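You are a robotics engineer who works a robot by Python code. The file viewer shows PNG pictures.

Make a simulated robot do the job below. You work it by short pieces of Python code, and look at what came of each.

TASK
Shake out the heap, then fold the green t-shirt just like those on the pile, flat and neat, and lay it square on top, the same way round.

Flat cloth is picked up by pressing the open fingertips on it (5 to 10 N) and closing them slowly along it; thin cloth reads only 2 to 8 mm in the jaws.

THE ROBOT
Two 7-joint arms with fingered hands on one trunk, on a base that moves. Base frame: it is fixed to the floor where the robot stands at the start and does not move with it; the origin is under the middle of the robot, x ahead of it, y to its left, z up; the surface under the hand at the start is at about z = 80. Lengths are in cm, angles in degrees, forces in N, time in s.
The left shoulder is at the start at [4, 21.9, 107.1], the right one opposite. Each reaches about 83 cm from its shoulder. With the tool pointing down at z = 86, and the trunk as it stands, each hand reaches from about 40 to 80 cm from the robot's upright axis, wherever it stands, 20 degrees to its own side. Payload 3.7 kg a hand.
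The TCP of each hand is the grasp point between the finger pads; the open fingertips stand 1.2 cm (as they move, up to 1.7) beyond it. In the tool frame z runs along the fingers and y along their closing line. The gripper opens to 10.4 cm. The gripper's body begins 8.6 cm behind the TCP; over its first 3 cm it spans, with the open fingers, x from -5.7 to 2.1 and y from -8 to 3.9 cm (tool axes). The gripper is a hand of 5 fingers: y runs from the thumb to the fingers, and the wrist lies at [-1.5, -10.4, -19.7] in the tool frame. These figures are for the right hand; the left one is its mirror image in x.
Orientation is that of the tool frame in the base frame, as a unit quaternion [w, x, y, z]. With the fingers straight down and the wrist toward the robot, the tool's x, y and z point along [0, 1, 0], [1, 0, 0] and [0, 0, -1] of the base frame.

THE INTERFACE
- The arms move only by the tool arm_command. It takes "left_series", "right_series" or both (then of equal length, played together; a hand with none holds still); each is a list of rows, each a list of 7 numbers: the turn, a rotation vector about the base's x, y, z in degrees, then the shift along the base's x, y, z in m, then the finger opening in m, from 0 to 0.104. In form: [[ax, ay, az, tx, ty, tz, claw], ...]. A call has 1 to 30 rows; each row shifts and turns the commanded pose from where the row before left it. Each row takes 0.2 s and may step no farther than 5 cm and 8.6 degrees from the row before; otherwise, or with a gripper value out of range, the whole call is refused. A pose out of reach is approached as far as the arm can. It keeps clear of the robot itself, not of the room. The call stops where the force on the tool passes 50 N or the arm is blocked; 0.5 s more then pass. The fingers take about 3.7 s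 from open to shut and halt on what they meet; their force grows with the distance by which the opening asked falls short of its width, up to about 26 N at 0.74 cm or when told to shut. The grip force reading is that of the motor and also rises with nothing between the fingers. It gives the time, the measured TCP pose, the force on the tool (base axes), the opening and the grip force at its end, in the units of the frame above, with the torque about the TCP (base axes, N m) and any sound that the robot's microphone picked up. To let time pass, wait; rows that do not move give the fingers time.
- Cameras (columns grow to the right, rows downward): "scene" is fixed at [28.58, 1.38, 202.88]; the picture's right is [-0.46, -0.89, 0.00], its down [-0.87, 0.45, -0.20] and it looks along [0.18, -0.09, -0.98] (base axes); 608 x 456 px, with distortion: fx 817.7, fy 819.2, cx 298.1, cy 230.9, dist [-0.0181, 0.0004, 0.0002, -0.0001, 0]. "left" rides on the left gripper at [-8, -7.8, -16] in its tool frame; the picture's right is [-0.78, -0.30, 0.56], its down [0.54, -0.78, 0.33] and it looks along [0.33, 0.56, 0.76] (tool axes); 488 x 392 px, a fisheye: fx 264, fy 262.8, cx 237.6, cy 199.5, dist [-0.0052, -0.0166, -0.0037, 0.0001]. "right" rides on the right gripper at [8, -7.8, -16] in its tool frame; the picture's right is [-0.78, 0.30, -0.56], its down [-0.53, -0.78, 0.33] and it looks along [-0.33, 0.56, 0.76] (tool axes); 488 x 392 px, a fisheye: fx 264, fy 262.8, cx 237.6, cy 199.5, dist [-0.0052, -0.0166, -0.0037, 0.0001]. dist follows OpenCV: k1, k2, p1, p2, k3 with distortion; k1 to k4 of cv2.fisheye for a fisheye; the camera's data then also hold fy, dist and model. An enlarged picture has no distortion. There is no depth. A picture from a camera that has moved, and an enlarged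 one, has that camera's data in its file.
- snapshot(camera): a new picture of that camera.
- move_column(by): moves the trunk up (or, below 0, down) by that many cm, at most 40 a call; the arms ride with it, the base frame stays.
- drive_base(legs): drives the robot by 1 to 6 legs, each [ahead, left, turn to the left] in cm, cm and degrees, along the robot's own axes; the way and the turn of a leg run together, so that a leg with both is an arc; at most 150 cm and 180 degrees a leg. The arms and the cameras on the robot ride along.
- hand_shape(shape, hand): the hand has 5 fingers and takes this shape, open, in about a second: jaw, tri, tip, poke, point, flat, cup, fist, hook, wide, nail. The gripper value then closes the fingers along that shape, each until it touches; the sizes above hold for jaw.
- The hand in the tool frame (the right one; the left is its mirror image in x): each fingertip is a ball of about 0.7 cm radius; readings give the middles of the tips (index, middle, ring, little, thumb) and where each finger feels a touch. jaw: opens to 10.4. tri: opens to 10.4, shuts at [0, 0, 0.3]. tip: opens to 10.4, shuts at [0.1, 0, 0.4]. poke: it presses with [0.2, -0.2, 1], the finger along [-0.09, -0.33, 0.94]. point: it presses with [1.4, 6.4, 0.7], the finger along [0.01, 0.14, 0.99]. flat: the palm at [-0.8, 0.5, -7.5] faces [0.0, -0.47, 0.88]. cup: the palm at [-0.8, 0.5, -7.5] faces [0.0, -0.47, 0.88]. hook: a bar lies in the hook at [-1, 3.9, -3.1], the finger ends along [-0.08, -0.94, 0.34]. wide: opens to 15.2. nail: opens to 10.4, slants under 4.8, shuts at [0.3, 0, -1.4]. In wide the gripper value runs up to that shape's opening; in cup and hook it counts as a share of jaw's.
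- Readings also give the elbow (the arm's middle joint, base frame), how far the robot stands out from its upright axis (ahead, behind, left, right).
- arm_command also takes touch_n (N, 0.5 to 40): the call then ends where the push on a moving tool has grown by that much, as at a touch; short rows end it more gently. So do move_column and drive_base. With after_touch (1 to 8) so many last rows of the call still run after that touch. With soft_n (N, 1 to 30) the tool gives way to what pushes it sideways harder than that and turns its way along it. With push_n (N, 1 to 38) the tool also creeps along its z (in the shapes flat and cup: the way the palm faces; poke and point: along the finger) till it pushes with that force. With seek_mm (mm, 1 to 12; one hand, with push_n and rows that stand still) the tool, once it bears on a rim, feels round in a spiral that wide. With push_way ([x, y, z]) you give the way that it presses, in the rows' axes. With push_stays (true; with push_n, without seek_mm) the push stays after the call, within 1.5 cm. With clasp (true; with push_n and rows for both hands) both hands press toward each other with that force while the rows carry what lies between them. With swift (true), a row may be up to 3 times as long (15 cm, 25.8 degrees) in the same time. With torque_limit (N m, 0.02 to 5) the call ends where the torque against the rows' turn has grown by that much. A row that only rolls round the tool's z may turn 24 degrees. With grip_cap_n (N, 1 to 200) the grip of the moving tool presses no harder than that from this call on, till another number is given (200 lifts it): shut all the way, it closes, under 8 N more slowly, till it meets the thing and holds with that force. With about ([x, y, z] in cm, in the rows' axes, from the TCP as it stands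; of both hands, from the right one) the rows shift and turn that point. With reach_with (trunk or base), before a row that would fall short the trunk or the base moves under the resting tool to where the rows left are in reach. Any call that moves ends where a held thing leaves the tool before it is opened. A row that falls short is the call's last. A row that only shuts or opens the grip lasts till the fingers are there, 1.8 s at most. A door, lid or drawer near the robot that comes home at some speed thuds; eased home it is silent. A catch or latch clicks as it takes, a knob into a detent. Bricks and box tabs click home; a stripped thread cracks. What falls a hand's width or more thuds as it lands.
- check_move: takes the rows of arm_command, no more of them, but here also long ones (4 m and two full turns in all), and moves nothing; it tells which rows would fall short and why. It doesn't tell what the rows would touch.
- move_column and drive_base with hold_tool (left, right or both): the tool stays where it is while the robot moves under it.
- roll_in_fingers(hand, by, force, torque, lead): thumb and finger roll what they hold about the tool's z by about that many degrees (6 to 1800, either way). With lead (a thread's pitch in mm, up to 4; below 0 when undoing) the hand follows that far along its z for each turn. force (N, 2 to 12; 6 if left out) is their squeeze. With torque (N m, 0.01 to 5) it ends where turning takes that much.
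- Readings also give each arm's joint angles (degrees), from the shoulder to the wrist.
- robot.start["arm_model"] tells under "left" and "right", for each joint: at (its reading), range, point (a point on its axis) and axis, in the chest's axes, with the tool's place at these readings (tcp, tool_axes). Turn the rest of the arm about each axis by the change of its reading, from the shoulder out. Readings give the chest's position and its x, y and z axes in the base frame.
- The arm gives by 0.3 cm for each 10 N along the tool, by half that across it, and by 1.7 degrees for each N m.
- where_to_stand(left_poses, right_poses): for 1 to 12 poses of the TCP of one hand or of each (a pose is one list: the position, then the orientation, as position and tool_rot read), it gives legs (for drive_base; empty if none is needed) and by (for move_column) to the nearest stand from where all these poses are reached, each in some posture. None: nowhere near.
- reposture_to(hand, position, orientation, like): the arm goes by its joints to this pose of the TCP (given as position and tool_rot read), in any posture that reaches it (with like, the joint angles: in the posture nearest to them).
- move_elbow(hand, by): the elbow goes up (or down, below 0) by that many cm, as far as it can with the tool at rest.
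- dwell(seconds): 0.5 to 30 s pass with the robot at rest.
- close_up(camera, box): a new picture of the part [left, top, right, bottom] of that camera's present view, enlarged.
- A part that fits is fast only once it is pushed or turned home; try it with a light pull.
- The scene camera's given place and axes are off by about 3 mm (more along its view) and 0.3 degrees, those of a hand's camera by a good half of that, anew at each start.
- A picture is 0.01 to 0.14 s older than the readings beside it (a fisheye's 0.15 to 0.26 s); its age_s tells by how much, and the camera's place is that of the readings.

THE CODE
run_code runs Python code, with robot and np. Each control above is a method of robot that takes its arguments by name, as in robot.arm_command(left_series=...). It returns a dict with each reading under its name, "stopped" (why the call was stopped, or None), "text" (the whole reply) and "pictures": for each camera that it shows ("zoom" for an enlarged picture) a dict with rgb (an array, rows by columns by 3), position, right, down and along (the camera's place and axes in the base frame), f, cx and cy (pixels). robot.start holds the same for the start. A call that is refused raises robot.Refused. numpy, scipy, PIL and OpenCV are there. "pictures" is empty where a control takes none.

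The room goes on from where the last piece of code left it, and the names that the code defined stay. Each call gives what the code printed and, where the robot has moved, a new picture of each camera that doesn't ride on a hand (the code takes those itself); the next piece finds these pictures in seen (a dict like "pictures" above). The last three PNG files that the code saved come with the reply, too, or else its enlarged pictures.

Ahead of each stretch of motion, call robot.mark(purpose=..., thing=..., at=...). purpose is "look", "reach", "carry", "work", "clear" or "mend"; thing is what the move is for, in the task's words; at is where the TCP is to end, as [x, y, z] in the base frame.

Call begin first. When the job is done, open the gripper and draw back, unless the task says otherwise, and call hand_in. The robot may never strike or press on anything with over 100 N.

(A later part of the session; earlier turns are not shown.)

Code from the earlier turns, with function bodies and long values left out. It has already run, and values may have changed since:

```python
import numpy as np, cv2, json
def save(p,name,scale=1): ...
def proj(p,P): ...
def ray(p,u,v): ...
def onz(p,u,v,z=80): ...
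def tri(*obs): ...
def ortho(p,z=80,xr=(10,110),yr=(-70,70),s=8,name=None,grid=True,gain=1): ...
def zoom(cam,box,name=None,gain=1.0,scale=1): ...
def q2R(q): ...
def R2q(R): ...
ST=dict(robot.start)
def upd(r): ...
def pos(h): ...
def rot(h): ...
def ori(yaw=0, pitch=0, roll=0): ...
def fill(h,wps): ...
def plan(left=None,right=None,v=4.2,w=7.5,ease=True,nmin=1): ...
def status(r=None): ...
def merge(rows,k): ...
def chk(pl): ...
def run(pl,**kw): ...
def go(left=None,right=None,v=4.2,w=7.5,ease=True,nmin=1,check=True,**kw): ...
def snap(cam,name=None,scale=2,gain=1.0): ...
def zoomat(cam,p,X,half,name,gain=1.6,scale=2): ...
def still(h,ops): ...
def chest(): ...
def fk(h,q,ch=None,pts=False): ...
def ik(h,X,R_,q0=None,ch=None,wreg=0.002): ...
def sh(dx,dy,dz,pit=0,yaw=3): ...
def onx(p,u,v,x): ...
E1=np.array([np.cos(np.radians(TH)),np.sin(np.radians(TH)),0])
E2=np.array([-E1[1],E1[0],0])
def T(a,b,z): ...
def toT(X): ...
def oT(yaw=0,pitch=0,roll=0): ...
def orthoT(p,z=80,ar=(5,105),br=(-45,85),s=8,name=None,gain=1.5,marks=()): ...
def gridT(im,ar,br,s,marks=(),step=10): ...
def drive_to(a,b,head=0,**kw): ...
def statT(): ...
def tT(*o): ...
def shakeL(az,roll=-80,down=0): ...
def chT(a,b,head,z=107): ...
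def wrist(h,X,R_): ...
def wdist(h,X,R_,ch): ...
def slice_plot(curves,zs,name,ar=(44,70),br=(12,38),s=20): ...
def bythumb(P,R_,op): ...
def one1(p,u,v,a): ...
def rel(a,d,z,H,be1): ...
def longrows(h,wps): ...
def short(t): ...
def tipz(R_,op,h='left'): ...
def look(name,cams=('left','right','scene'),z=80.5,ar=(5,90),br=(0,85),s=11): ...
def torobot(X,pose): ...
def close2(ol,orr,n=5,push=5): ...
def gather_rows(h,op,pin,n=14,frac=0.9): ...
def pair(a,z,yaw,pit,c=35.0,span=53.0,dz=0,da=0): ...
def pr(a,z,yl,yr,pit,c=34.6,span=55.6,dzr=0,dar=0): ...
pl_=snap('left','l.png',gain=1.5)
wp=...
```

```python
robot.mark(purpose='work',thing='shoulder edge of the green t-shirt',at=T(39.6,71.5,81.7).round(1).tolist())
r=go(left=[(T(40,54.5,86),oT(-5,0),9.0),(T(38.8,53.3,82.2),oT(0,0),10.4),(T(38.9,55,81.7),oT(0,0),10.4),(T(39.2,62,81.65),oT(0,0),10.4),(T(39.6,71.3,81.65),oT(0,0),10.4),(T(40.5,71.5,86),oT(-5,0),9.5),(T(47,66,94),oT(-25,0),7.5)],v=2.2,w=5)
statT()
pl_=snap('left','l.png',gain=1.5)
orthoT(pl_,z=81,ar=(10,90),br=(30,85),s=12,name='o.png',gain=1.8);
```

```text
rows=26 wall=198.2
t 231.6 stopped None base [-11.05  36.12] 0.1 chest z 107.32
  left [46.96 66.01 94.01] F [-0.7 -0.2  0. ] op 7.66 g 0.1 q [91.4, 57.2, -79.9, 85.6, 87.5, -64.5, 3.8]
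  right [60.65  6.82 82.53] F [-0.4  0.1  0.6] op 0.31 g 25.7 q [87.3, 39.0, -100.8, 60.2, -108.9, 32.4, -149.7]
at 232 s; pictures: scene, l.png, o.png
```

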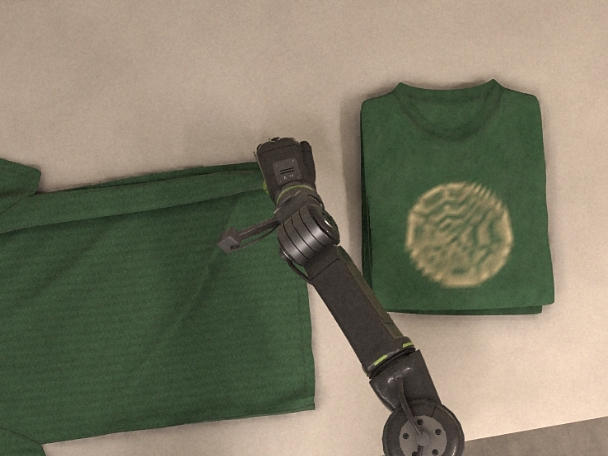

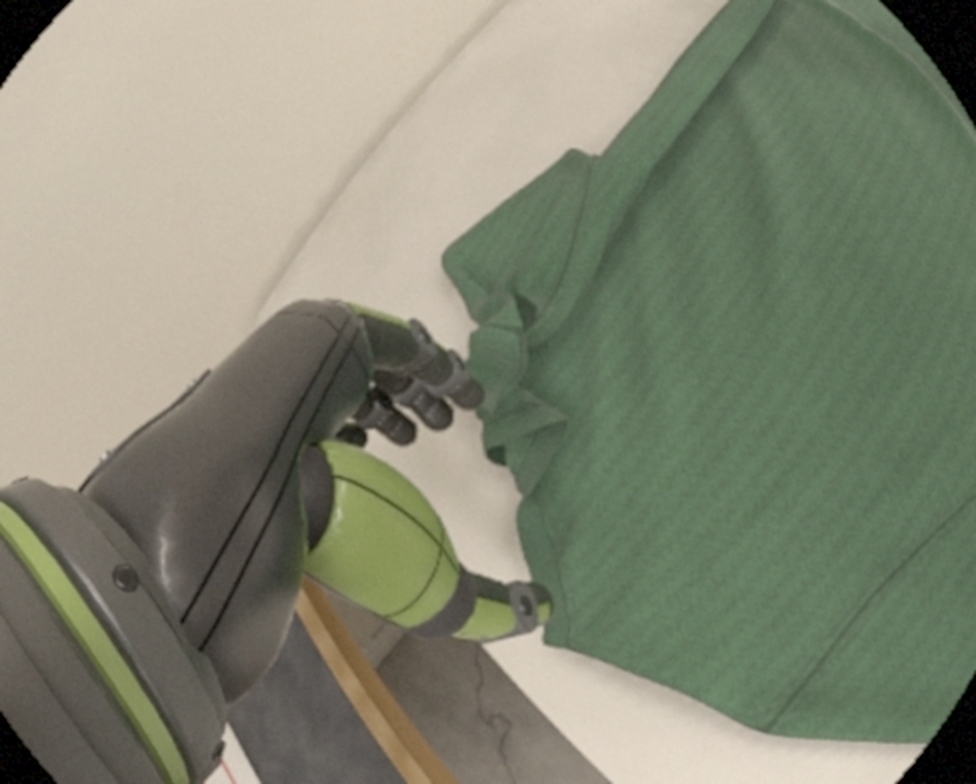

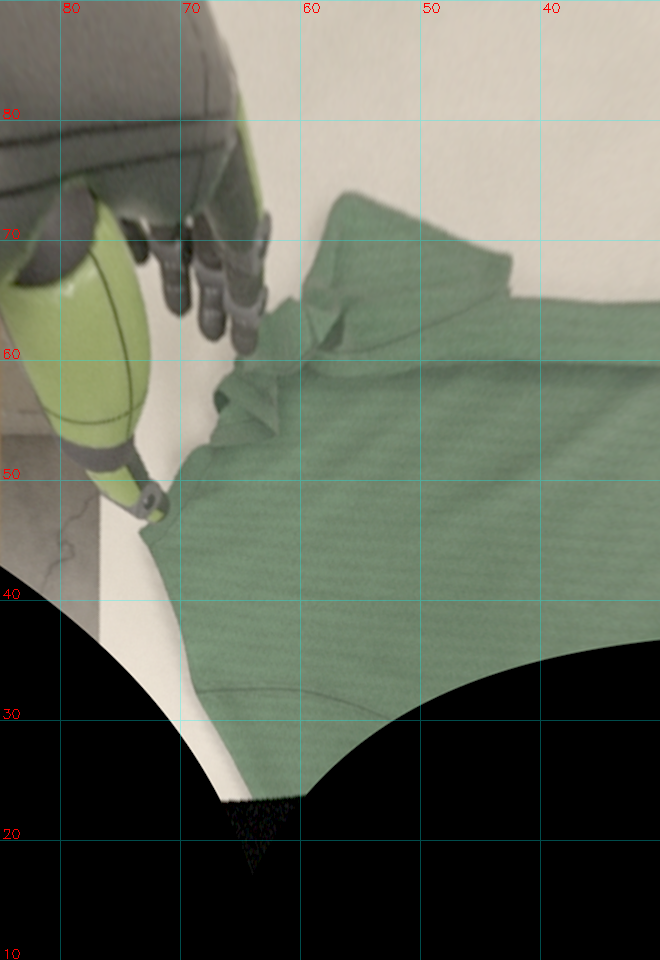

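```python
z3=zoomat('left',pl_,T(59,61,81),55,'z3.png',gain=1.8)
orthoT(z3,z=81.5,ar=(44,78),br=(48,78),s=30,name='o3.png',gain=1.9);
```

```text
at 232 s; pictures: z3.png, o3.png
```

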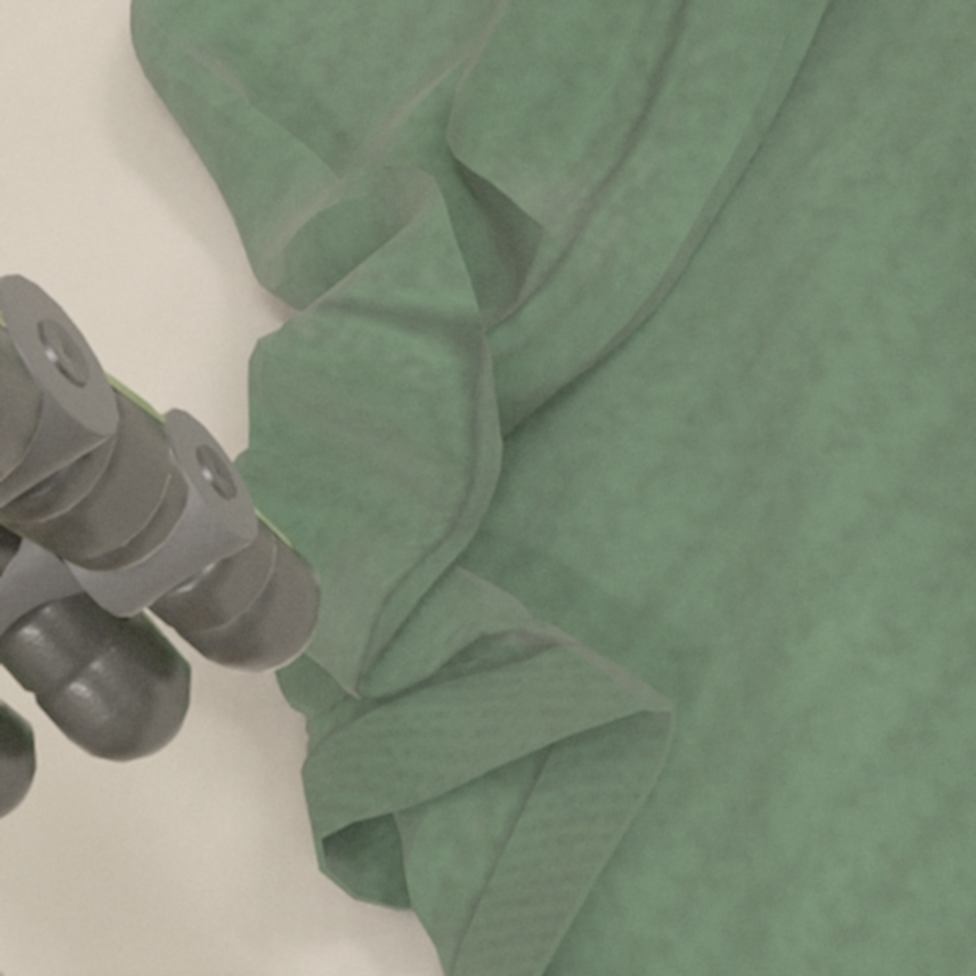

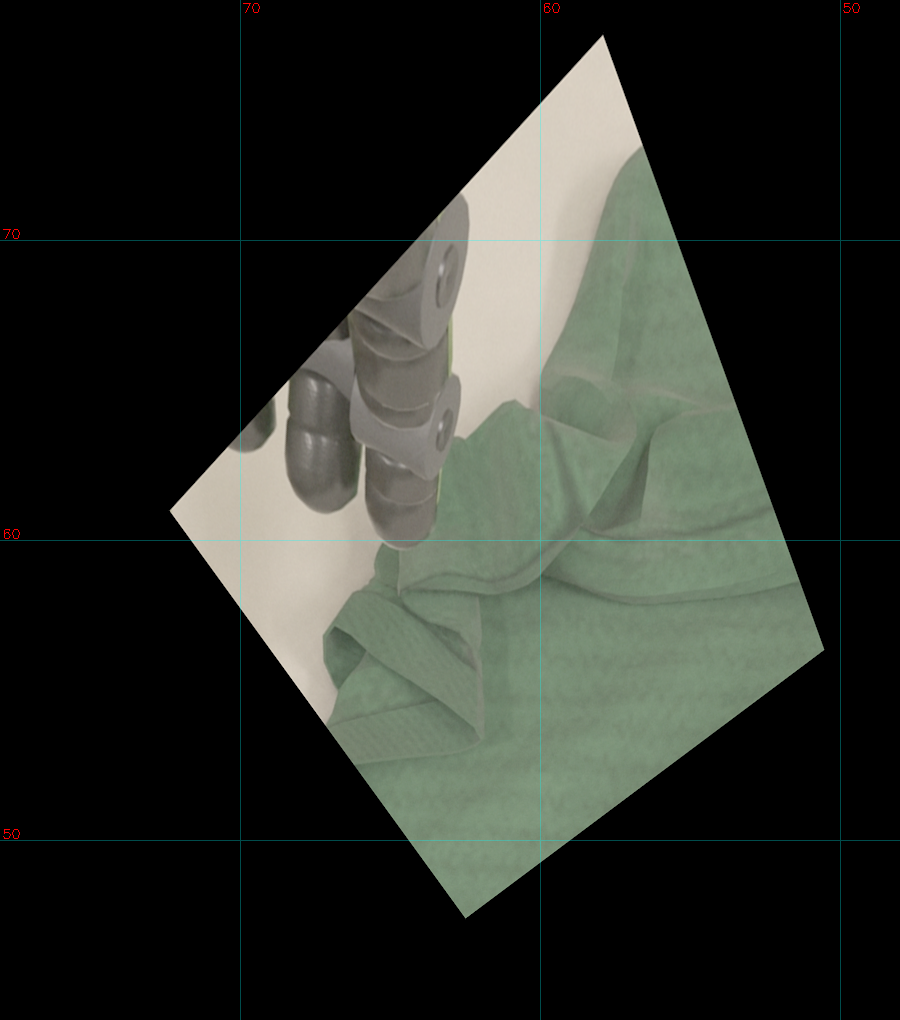

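```python
print({k:v for k,v in ST.items() if k not in('text','pictures')}.keys())
for d in (0,5,9.5):
    print(d, ik('right',pos('right')-d*E1,rot('right')))
for X,R_ in [((71,55,81.3),oT(-21,2)),((79.5,58,84),oT(-15,30)),((78,61,92),oT(-15,25))]:
    print(X, ik('left',T(*X)-9.5*E1,R_))
for X,R_ in [((68,6,82.3),oT(5,12)),((70.5,6,81.2),oT(0,2))]:
    print(X, ik('right',T(*X)-9.5*E1,R_))
print(ST['text'][:1500])
```

```text
dict_keys(['stopped', 't', 'left_position', 'left_tool_rot', 'left_contact_force', 'left_wrist_torque', 'left_opening', 'left_grasp_force', 'left_shape', 'left_fingertips', 'left_joint angles', 'left_elbow', 'right_position', 'right_tool_rot', 'right_contact_force', 'right_wrist_torque', 'right_opening', 'right_grasp_force', 'right_shape', 'right_fingertips', 'right_joint angles', 'right_elbow', 'trunk travel left (down, up)', 'robot x, y, heading', 'stands out', 'chest position', 'chest axes', 'arm_model', "right joints allow a turn about the tool's z of", 'stopped in row 6 (right hand)', 'left_mean force', 'right_mean force', 'stopped in row 3 (right hand)', "left joints allow a turn about the tool's z of", 'cut short', 'a touch in row 5; it went on from row 7', 'stopped in row 4 (left hand)', 'right_touch', 'stopped in row 5 (right hand)'])
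0 (array([  87.,   39., -101.,   59., -108.,   32., -151.]), 0.0, 0.0)
5 (array([  87.,   48., -100.,   77., -121.,   36., -137.]), 0.0, 0.0)
9.5 (array([  86.,   56.,  -98.,   90., -129.,   40., -130.]), 0.0, 0.0)
(71, 55, 81.3) (array([ 81.,  20., -82.,  37.,  85., -47.,  -6.]), 0.0, 0.0)
(79.5, 58, 84) (array([ 75.,  16., -66.,  23.,  96., -19., -32.]), 0.01, 0.0)
(78, 61, 92) (array([ 84.,  25., -75.,  35.,  87., -31., -12.]), 0.0, 0.0)
(68, 6, 82.3) (array([  87.,   44., -101.,   67., -113.,   32., -145.]), 0.0, 0.0)
(70.5, 6, 81.2) (array([  86.,   31.,  -97.,   44.,  -98.,   43., -161.]), 0.0, 0.0)
t: 231.6
left_position: [64.64, 48.83, 94.01]
left_tool_rot: [-0.002, 0.915, 0.404, -0.001]
left_contact_force: [-0.7, 0.0, 0.0]
left_wrist_torque: [0.01, -0.09, 0.04]
left_opening: 7.66
left_grasp_force: 0.1
left_shape: jaw
left_fingertips: [[-0.53, 4.46, 0.34], [1.16, 4.48, 0.36], [2.83, 4.56, 0.01], [4.31, 4.59, -1.36], [-0.01, -4.29, 0.38]]
left_joint angles: [91.4, 57.2, -79.9, 85.6, 87.5, -64.5, 3.8]
left_elbow: [36.31, 76.2, 108.19]
right_position: [59.89, -11.73, 82.53]
right_tool_rot: [0.083, 0.775, 0.624, 0.062]
right_contact_force: [-0.3, 0.2, 0.6]
right_wrist_torque: [0.02, -0.03, 0.02]
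right_opening: 0.31
right_grasp_force: 25.7
right_shape: jaw
right_fingertips: [[1.15, 1.15, 0.46], [-1.13, 0.77, 0.31], [-2.7, 0.52, 0.02], [-4.29, 0.72, -1.2], [0.27, 0.33, -0.15]]
right_joint angles: [87.3, 39.0, -100.8, 60.2, -108.9, 32.4, -149.7]
right_elbow: [16.58, -9.71, 105.78]
left joints allow a turn about the tool's z of: [80.0, -150.0]
trunk travel left (down, up): [-31.2, 16.0]
robot x, y, heading: [0.32, 37.77, -17.4]
stands out: [76.0, 39.0, 54.0, 47.0]
chest position: [0.54, 37.71, 107.32]
chest axes: [[0.9539, -0.3001, -0.0025], [0.3001, 0.9539, -0.0004], [0.0025, -0.0004, 1.0]]
at 232 s; pictures: none, as the robot has not moved
```

```python
robot.mark(purpose='reach',thing='far sleeve of the green t-shirt',at=T(56.5,66,94).round(1).tolist())
r=drive_to(-1.6,36.1,0,hold_tool='right')
statT(); print([l for l in r['text'].split('\n') if 'cut' in l or 'bump' in l or 'sound' in l])
pl2=snap('left','l.png',gain=1.5)
z4=zoomat('left',pl2,T(66,55,81),70,'z4.png',gain=1.8)
orthoT(z4,z=81,ar=(48,82),br=(38,74),s=26,name='o4.png',gain=1.9);
```

```text
wall 63
t 233.9 stopped None base [-2.03 36.33] 0.0 chest z 107.34
  left [56.3  65.96 93.97] F [-0.5 -0.2  0.5] op 7.81 g 0.0 q [91.3, 57.0, -79.8, 85.2, 87.8, -64.6, 3.1]
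  right [60.46  6.97 82.46] F [-0.2  0.3  0.7] op 0.31 g 25.6 q [88.0, 55.4, -101.0, 90.8, -129.0, 39.2, -128.1]
[]
at 234 s; pictures: scene, l.png, z4.png, o4.png
```

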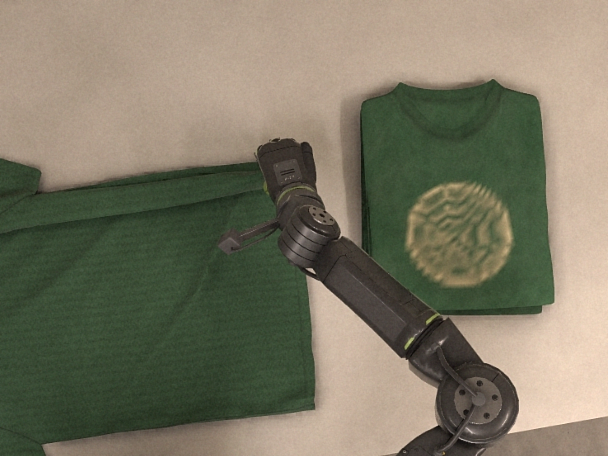

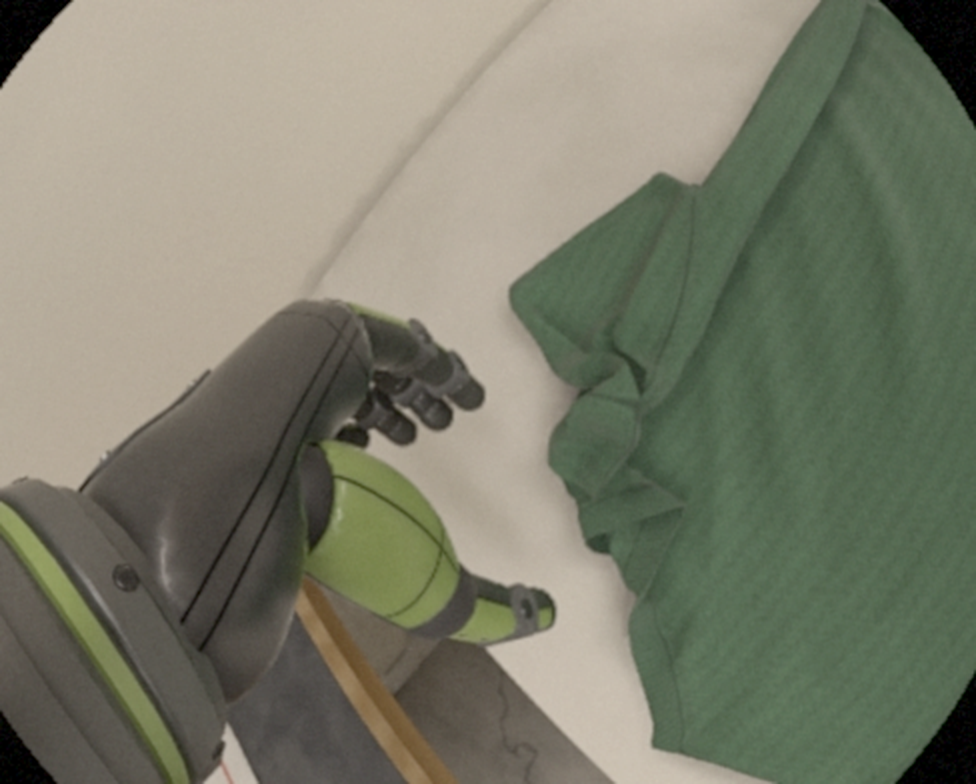

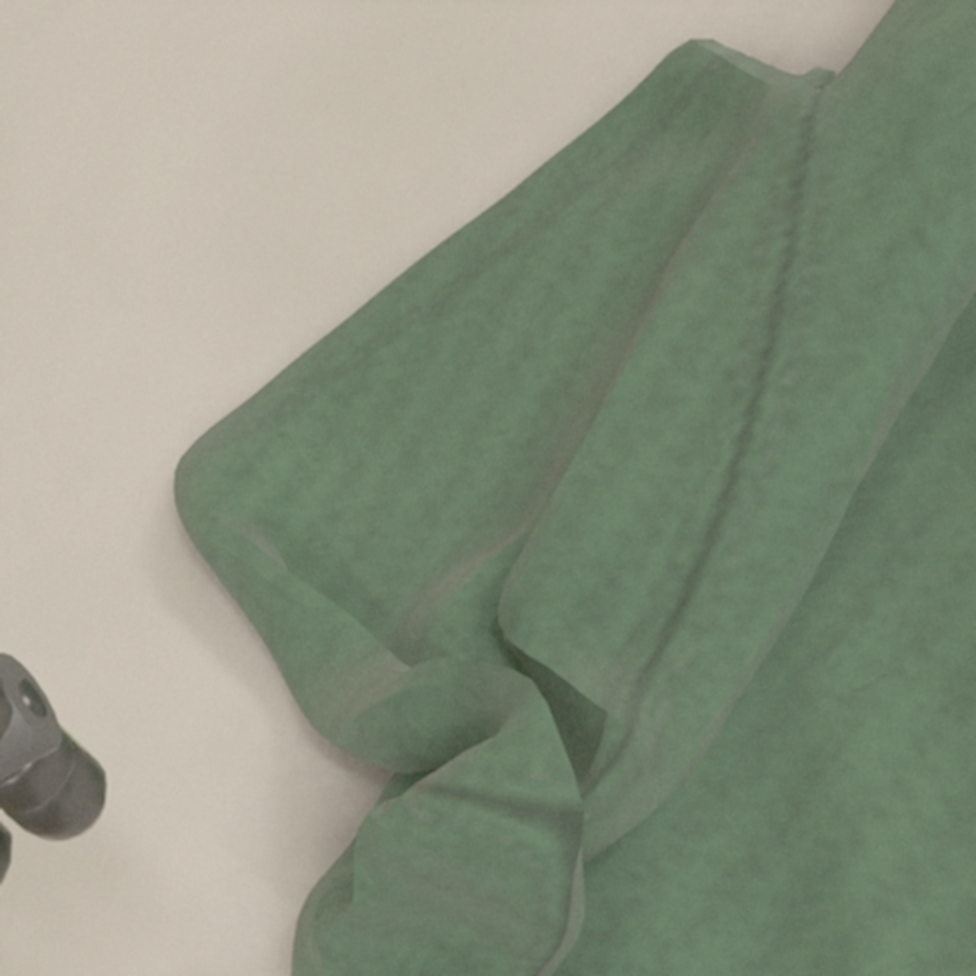

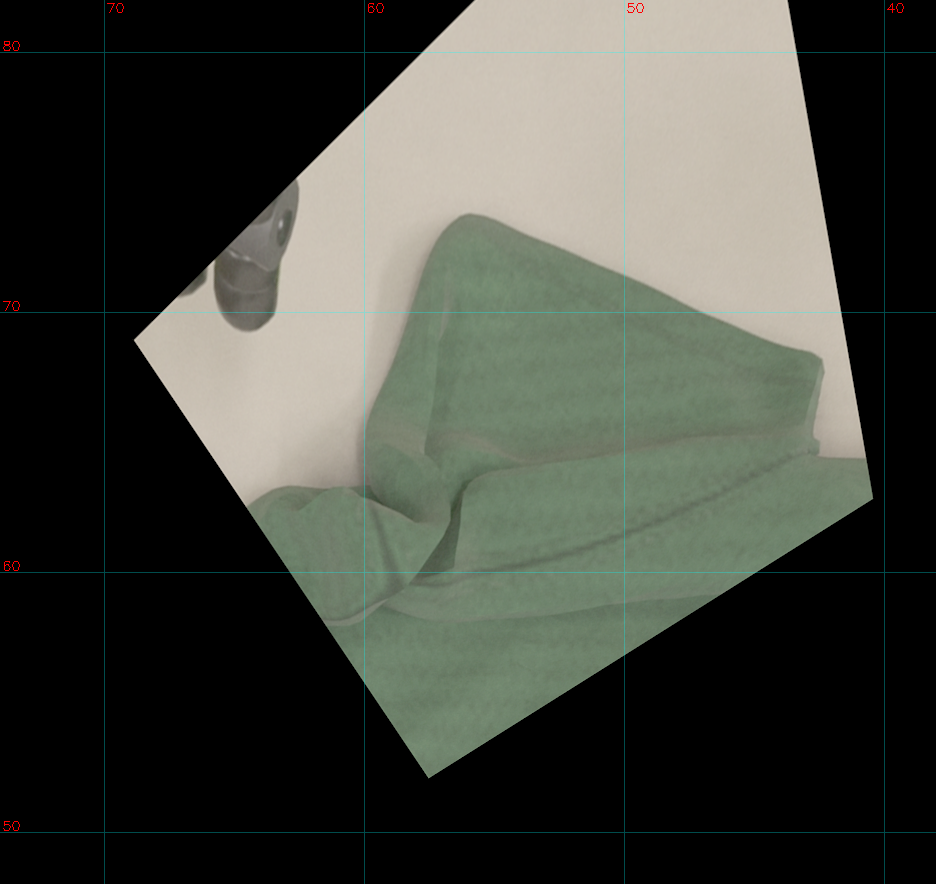

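```python
Rs=oT(-21.5,1.0); op=5.1
Xs=bythumb((67.9,55.0,82.3),Rs,op); print(toT(Xs))
robot.mark(purpose='reach',thing='far sleeve of the green t-shirt',at=Xs.round(1).tolist())
r=go(left=[(Xs+np.array([0,0,5])-1.5*E1+1.0*E2,Rs,op),(Xs,Rs,op)],v=3.0)
statT()
pl2=snap('left')
z5=zoomat('left',pl2,T(70,54,81),70,'z5.png',gain=1.8)
print([toT(pos('left')+rot('left').apply(t)).round(1).tolist() for t in ST['left_fingertips']])
```

```text
[70.92 53.81 82.66]
rows=10 wall=55.2
t 237.1 stopped None base [-2.06 36.32] 0.0 chest z 107.33
  left [70.88 53.8  82.66] F [-0.4 -0.3  0.4] op 5.07 g 0.1 q [81.8, 18.2, -78.5, 36.4, 81.3, -50.9, -5.4]
  right [60.4   6.9  82.49] F [0.  0.3 0.7] op 0.31 g 26.0 q [88.0, 55.4, -101.0, 90.9, -128.9, 39.2, -128.2]
[[73.8, 52.0, 82.3], [74.4, 53.6, 82.4], [75.0, 55.1, 82.8], [75.7, 56.4, 84.0], [67.8, 55.0, 82.4]]
at 237 s; pictures: scene, z5.png
```

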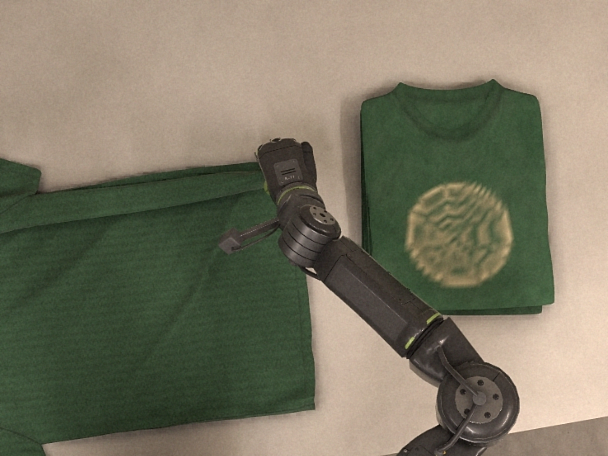

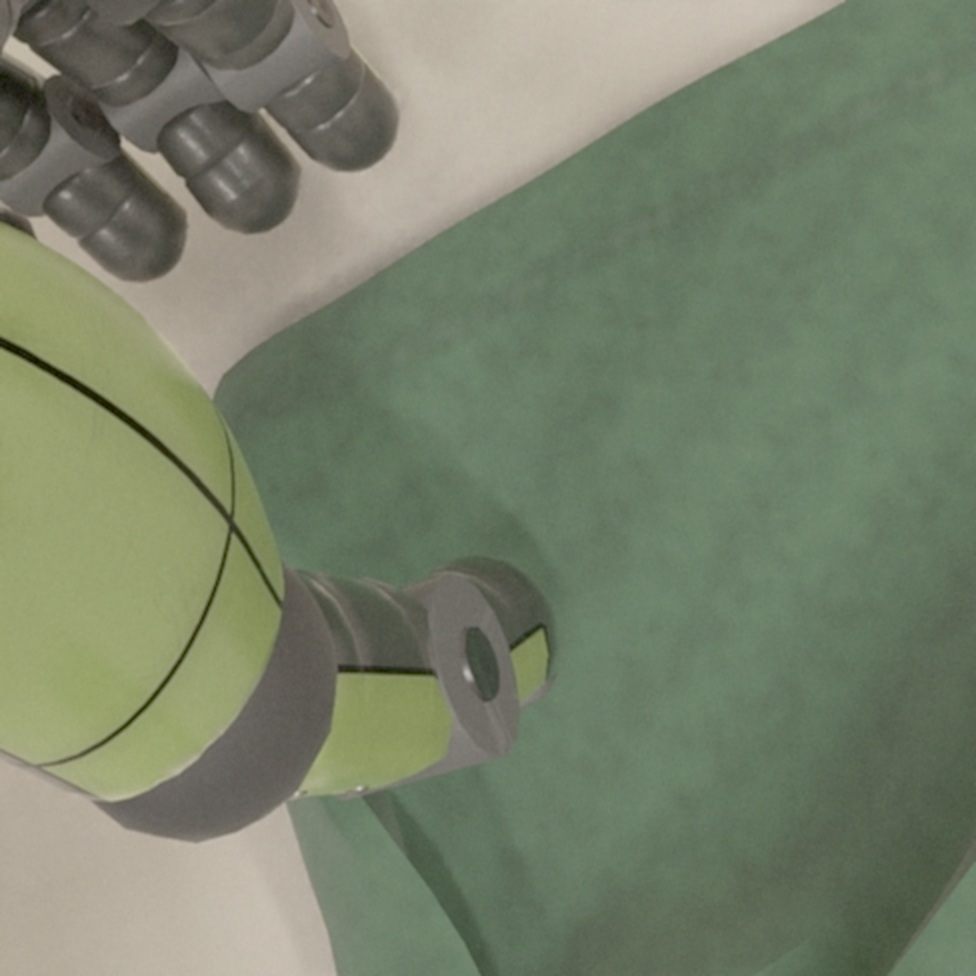

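```python
robot.mark(purpose='reach',thing='far sleeve of the green t-shirt',at=T(68.5,54.7,81.1).round(1).tolist())
r=run({'left':[[0,0,0,0,0,-d/100,op/100] for d in (0.5,0.4,0.3,0.2,0.15,0.15,0.1,0.1,0.1,0.1)]},touch_n=3); statT()
if r['stopped'] and pos('left')[2]>80.6:
    r=run({'left':gather_rows('left',op,'thumb',n=12)}); statT(); print(ST['left_fingertips'])
pl2=snap('left')
z5=zoomat('left',pl2,pos('left'),60,'z5.png',gain=1.8)
```

```text
rows=10 wall=36.0
t 238.8 stopped stopped in row 6 (left hand): the force on the tool changed by as much as was asked; the commanded pose now lies on the row's line, as far along as the tool got base [-2.06 36.32] 0.0 chest z 107.33
  left [70.94 53.78 81.56] F [-0.7 -0.   0.9] op 5.07 g 0.2 q [81.7, 17.4, -81.2, 34.5, 84.1, -49.1, -6.6]
  right [60.39  6.92 82.48] F [0.  0.3 0.6] op 0.31 g 26.0 q [88.0, 55.4, -101.0, 90.8, -128.9, 39.2, -128.2]
rows=14 wall=101.1
t 242.0 stopped None base [-2.06 36.32] 0.0 chest z 107.33
  left [68.8  54.63 81.56] F [-0.3 -0.2  1.8] op 0.39 g 26.4 q [81.1, 25.0, -82.8, 48.3, 80.3, -49.1, 1.7]
  right [60.4   6.93 82.5 ] F [-0.1  0.3  0.6] op 0.31 g 26.3 q [88.0, 55.4, -101.0, 90.8, -128.9, 39.2, -128.2]
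[[-0.8, 1.14, 0.33], [1.12, 0.7, 0.21], [2.64, 0.35, 0.11], [4.24, 0.51, -1.24], [-0.23, 0.0, -0.03]]
at 242 s; pictures: scene, z5.png
```

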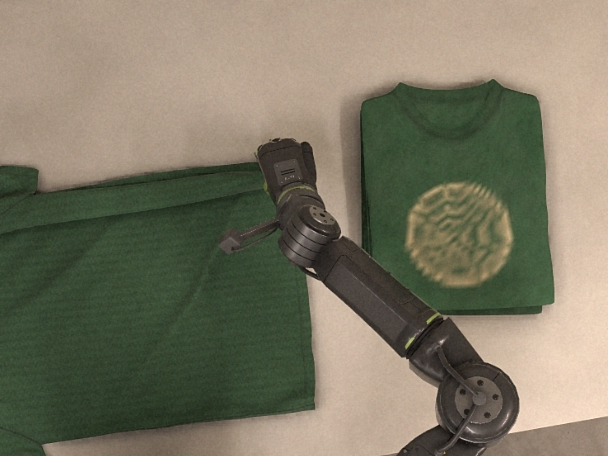

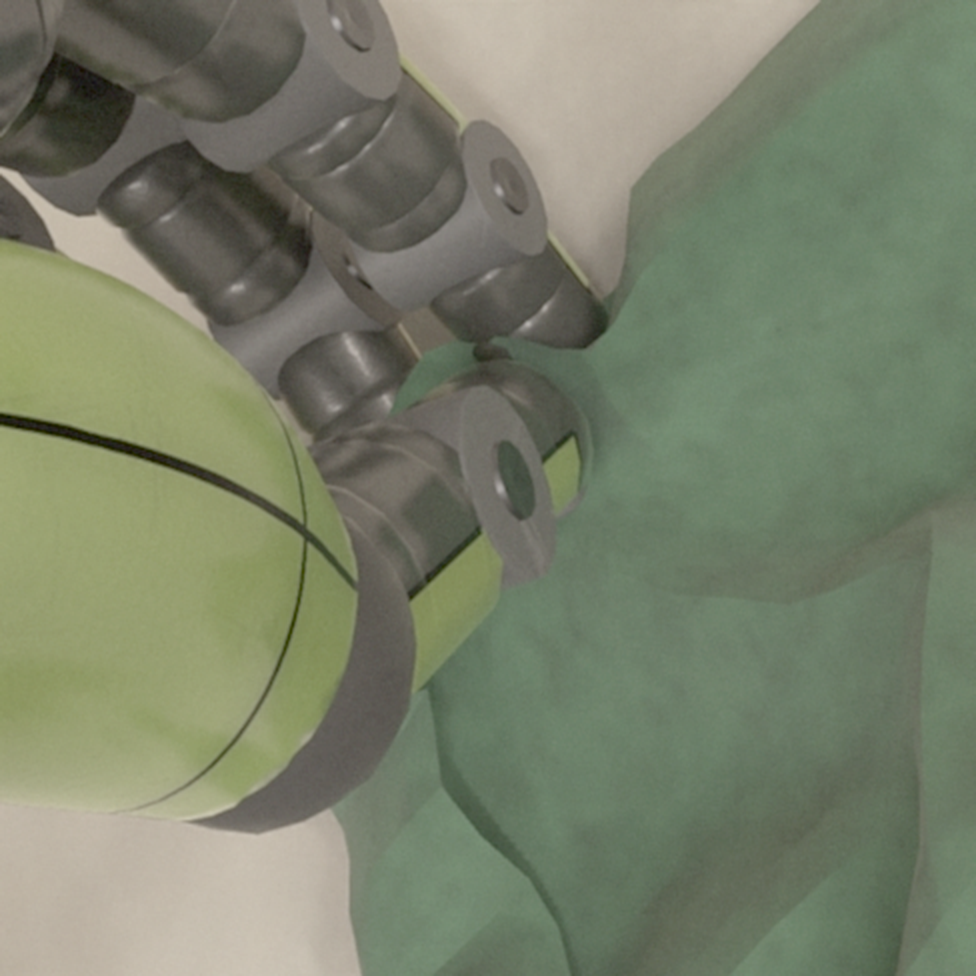

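```python
def onplane_tool(p,u,v,h,y):
    o=np.array(p['position']); d=ray(p,u/2,v/2); d=d[1] if isinstance(d,tuple) else d
    Ri=rot(h).inv(); o=Ri.apply(o-pos(h)); d=Ri.apply(d); t=(y-o[1])/d[1]; return (o+t*d).round(2)
for u,v in [(400,395),(425,355),(480,343),(530,343),(585,348),(607,310),(632,190)]:
    print((u,v),onplane_tool(z5,u,v,'left',0.7))
for t in ST['left_fingertips']: print((proj(z5,pos('left')+rot('left').apply(t))*2).round())
```

```text
(400, 395) [ 0.26  0.7  -0.79]
(425, 355) [-0.34  0.7  -1.18]
(480, 343) [-0.74  0.7  -0.81]
(530, 343) [-1.    0.7  -0.29]
(585, 348) [-1.22  0.7   0.39]
(607, 310) [-1.76  0.7  -0.03]
(632, 190) [-3.04  0.7  -1.67]
[533. 330.]
[392. 458.]
[282. 556.]
[ 76. 594.]
[505. 450.]
at 242 s; pictures: none, as the robot has not moved
```

```python
robot.mark(purpose='work',thing='far side of the green t-shirt',at=T(79,58,86).round(1).tolist())
r=go(left=[(T(69.6,55.3,84.5),oT(-20,5),0),(T(72,57.5,88),oT(-18,12),0)],right=[(T(60.9,6.9,83.3),oT(5,12),0),(T(62.6,6.8,84.3),oT(5,12),0)],v=1.5,w=4)
statT()
pl2=snap('left','l.png',gain=1.5)
z5=zoomat('left',pl2,pos('left'),60,'z5.png',gain=1.8)
```

```text
rows=8 wall=81.9
t 245.0 stopped None base [-2.06 36.32] 0.0 chest z 107.33
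  left [71.97 57.5  87.96] F [-0.8 -0.9  0. ] op 0.16 g 25.5 q [83.3, 29.7, -79.0, 51.4, 77.3, -43.3, 4.7]
  right [62.67  6.87 84.19] F [-0.4  0.5  0.2] op 0.31 g 26.2 q [89.6, 52.7, -100.4, 85.6, -123.9, 38.6, -132.9]
at 245 s; pictures: scene, l.png, z5.png
```

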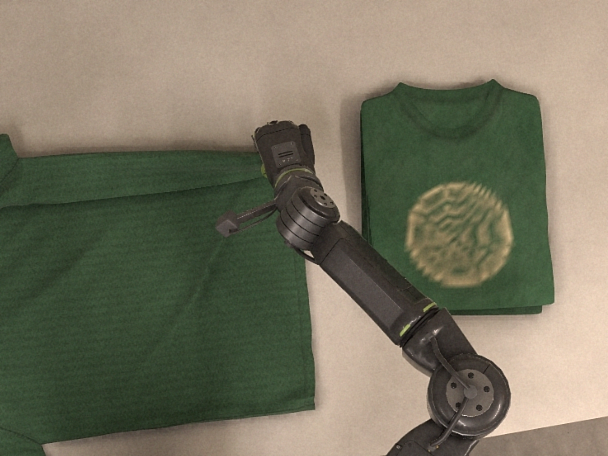

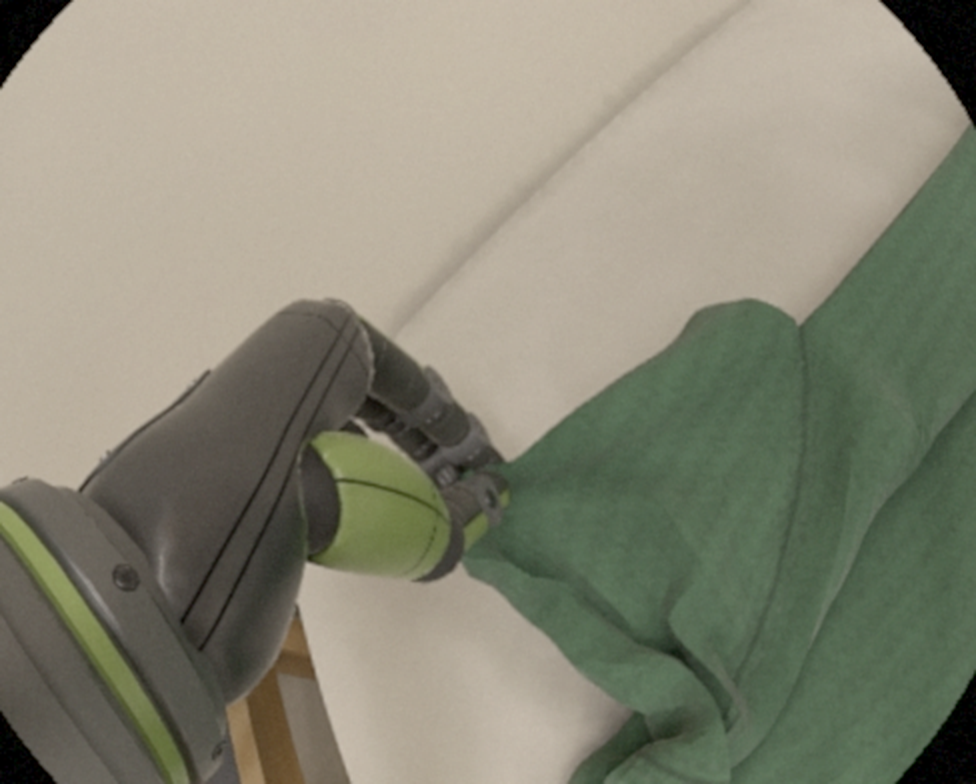

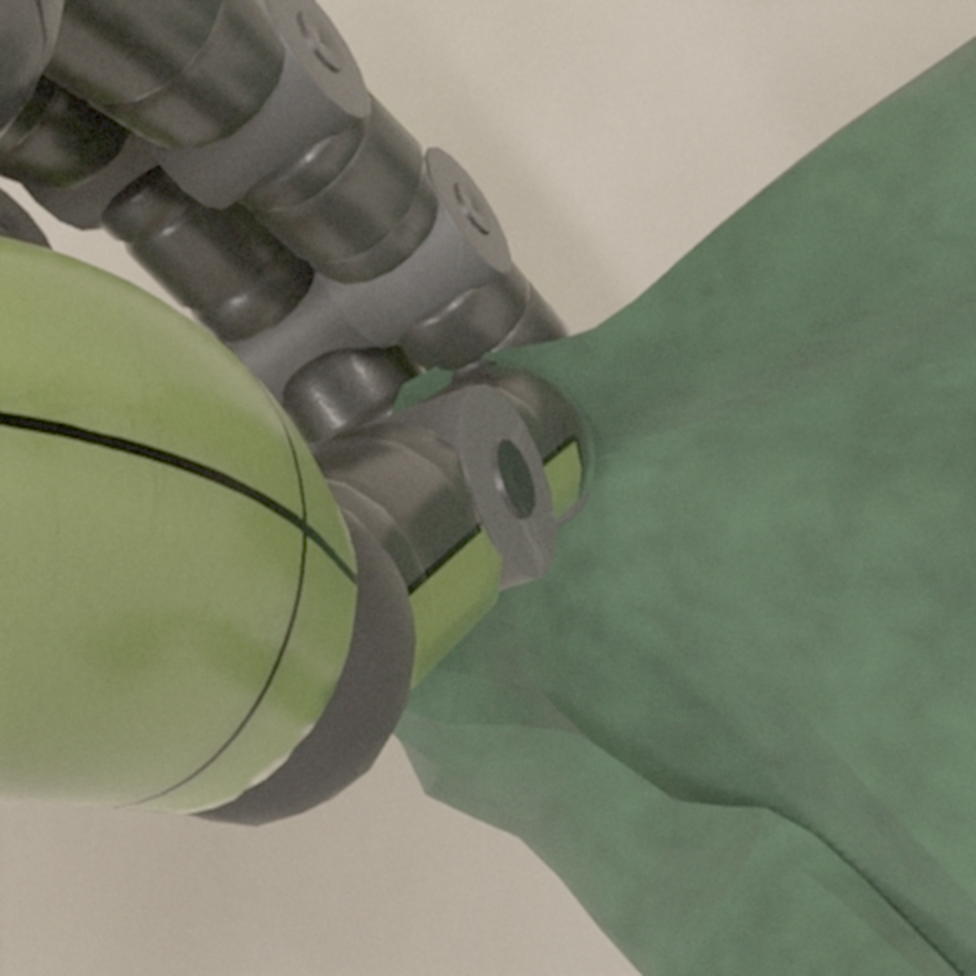

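```python
for pit in (30,40,50):
  for X in [(81,56,86),(82.5,55.8,85),(80,56,90)]:
    print(pit,X, ik('left',T(*X),oT(-15,pit)))
wl=[(T(77,56.8,88),oT(-16,27),0),(T(81.5,55.8,85.5),oT(-15,42),0)]
wr=[(T(65.5,6.7,84),oT(5,12),0),(T(68,6.4,82.8),oT(4,12),0)]
print(robot.check_move(left_series=longrows('left',wl),right_series=longrows('right',wr))['text'])
```

```text
30 (81, 56, 86) (array([ 79.,   7., -56.,   8.,  97., -21., -45.]), 0.51, 0.8)
30 (82.5, 55.8, 85) (array([ 78.,   6., -54.,   8.,  96., -18., -46.]), 1.79, 2.7)
30 (80, 56, 90) (array([ 80.,  16., -70.,  26.,  85., -23., -16.]), 0.0, 0.0)
40 (81, 56, 86) (array([ 71.,  11., -44.,  20., 101., -14., -58.]), 0.01, 0.0)
40 (82.5, 55.8, 85) (array([ 74.,   6., -37.,   8., 116., -15., -82.]), 1.12, 1.4)
40 (80, 56, 90) (array([ 76.,  22., -74.,  37.,  79.,  -9.,  -6.]), 0.0, 0.0)
50 (81, 56, 86) (array([ 75.,  15., -96.,  22.,  63.,  16.,  29.]), 0.01, 0.0)
50 (82.5, 55.8, 85) (array([ 74.,   8., -93.,   8.,  46.,  19.,  44.]), 1.04, 1.2)
50 (80, 56, 90) (array([ 72.,  23., -73.,  40.,  72.,   4.,  -0.]), 0.0, 0.0)
left hand would fall short: row 2 (row 2: the arm is stretched; short by 0.4 cm and 1.0 degrees; another posture of the arm reaches the last pose; with reach_with the robot looks for a place from which the rows are in reach)
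left fingertips at the last pose, as now bent (base frame): [[95.2, 27.9, 85.9], [95.5, 29.4, 85.6], [96.1, 30.9, 85.7], [96.4, 32.6, 86.7], [94.4, 28.6, 85.5]]
right fingertips at the last pose, as now bent (base frame): [[68.1, -13.5, 82.7], [67.3, -15.6, 82.7], [66.6, -17.1, 83.0], [66.1, -18.6, 84.2], [67.0, -14.2, 83.0]]
at 245 s; pictures: scene
```

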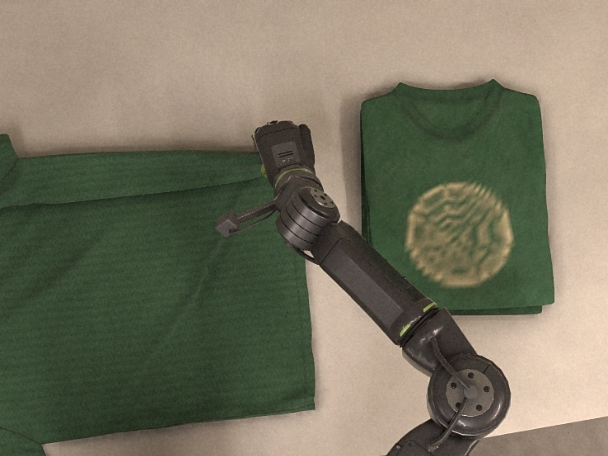

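```python
robot.mark(purpose='work',thing='far side of the green t-shirt',at=T(80.6,55.8,89.5).round(1).tolist())
wl=[(T(76.5,56.8,89.3),oT(-16,24),0),(T(80.6,55.8,89.5),oT(-15,34),0)]
wr=[(T(65.5,6.8,84),oT(5,12),0),(T(68,6.6,82.8),oT(4,12),0)]
r=go(left=wl,right=wr,v=1.6,w=4)
statT()
V=look('v',ar=(20,95),br=(-5,85),s=10)
```

```text
rows=8 wall=71.1
t 247.5 stopped None base [-2.06 36.32] 0.0 chest z 107.33
  left [80.73 55.88 89.45] F [-1.1 -0.8 -0.1] op 0.13 g 26.5 q [78.0, 16.1, -66.6, 26.9, 86.4, -18.4, -20.7]
  right [67.97  6.6  82.83] F [-0.2  0.4  0. ] op 0.31 g 25.7 q [87.5, 43.1, -100.0, 68.1, -116.0, 34.7, -141.7]
at 248 s; pictures: scene, v_left.png, v_right.png, v_scene.png
```

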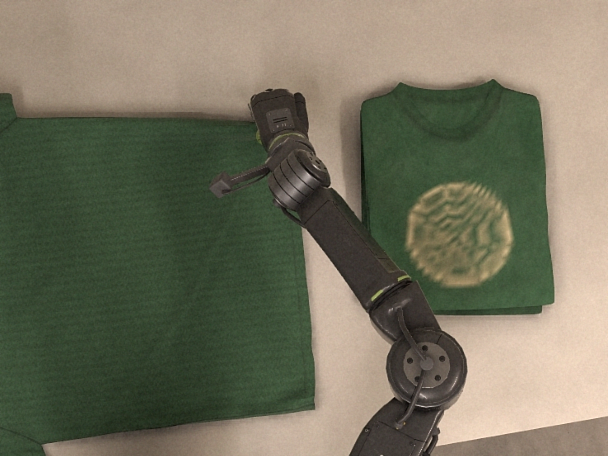

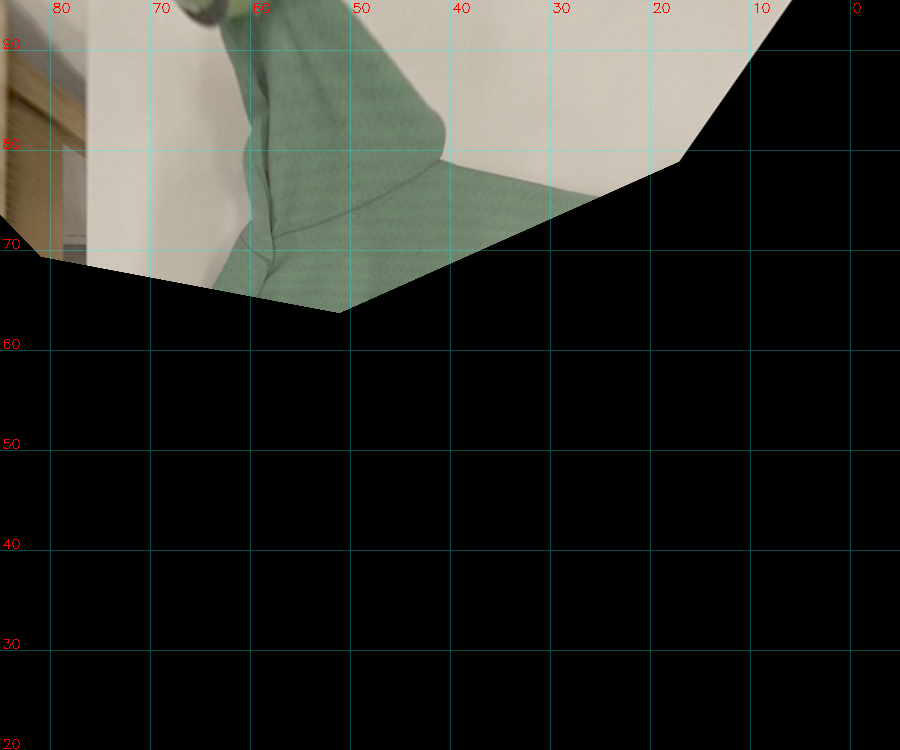

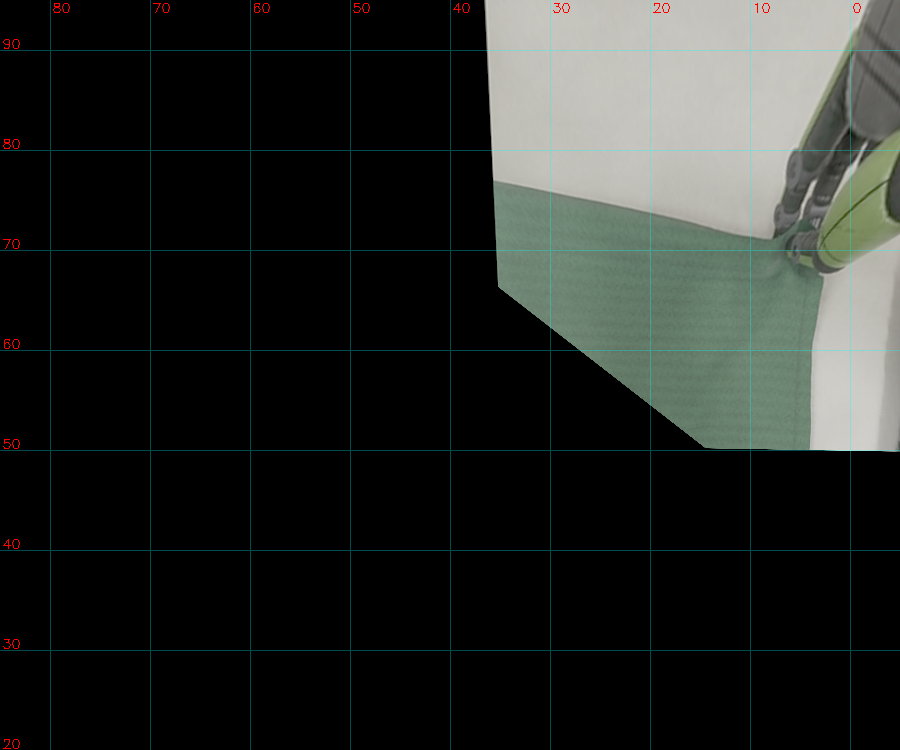

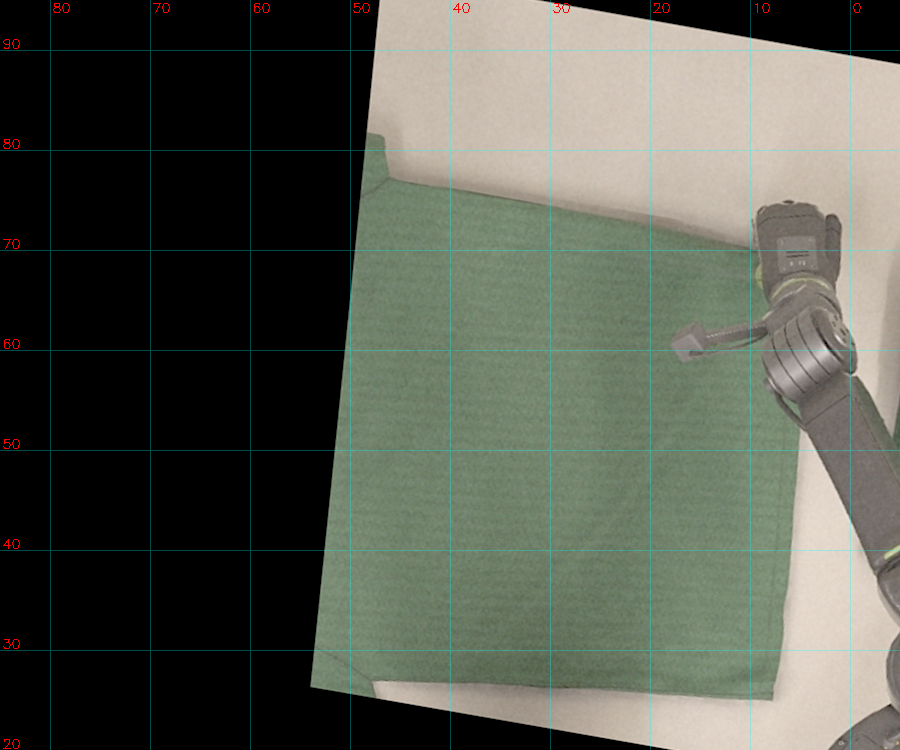

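```python
pl2=snap('left','l.png',gain=1.5)
z6=zoom('left',[220,200,412,392],'z6.png',gain=1.8,scale=2)
pr2=snap('right')
z7=zoomat('right',pr2,pos('right'),70,'z7.png',gain=1.8)
```

```text
at 248 s; pictures: l.png, z6.png, z7.png
```

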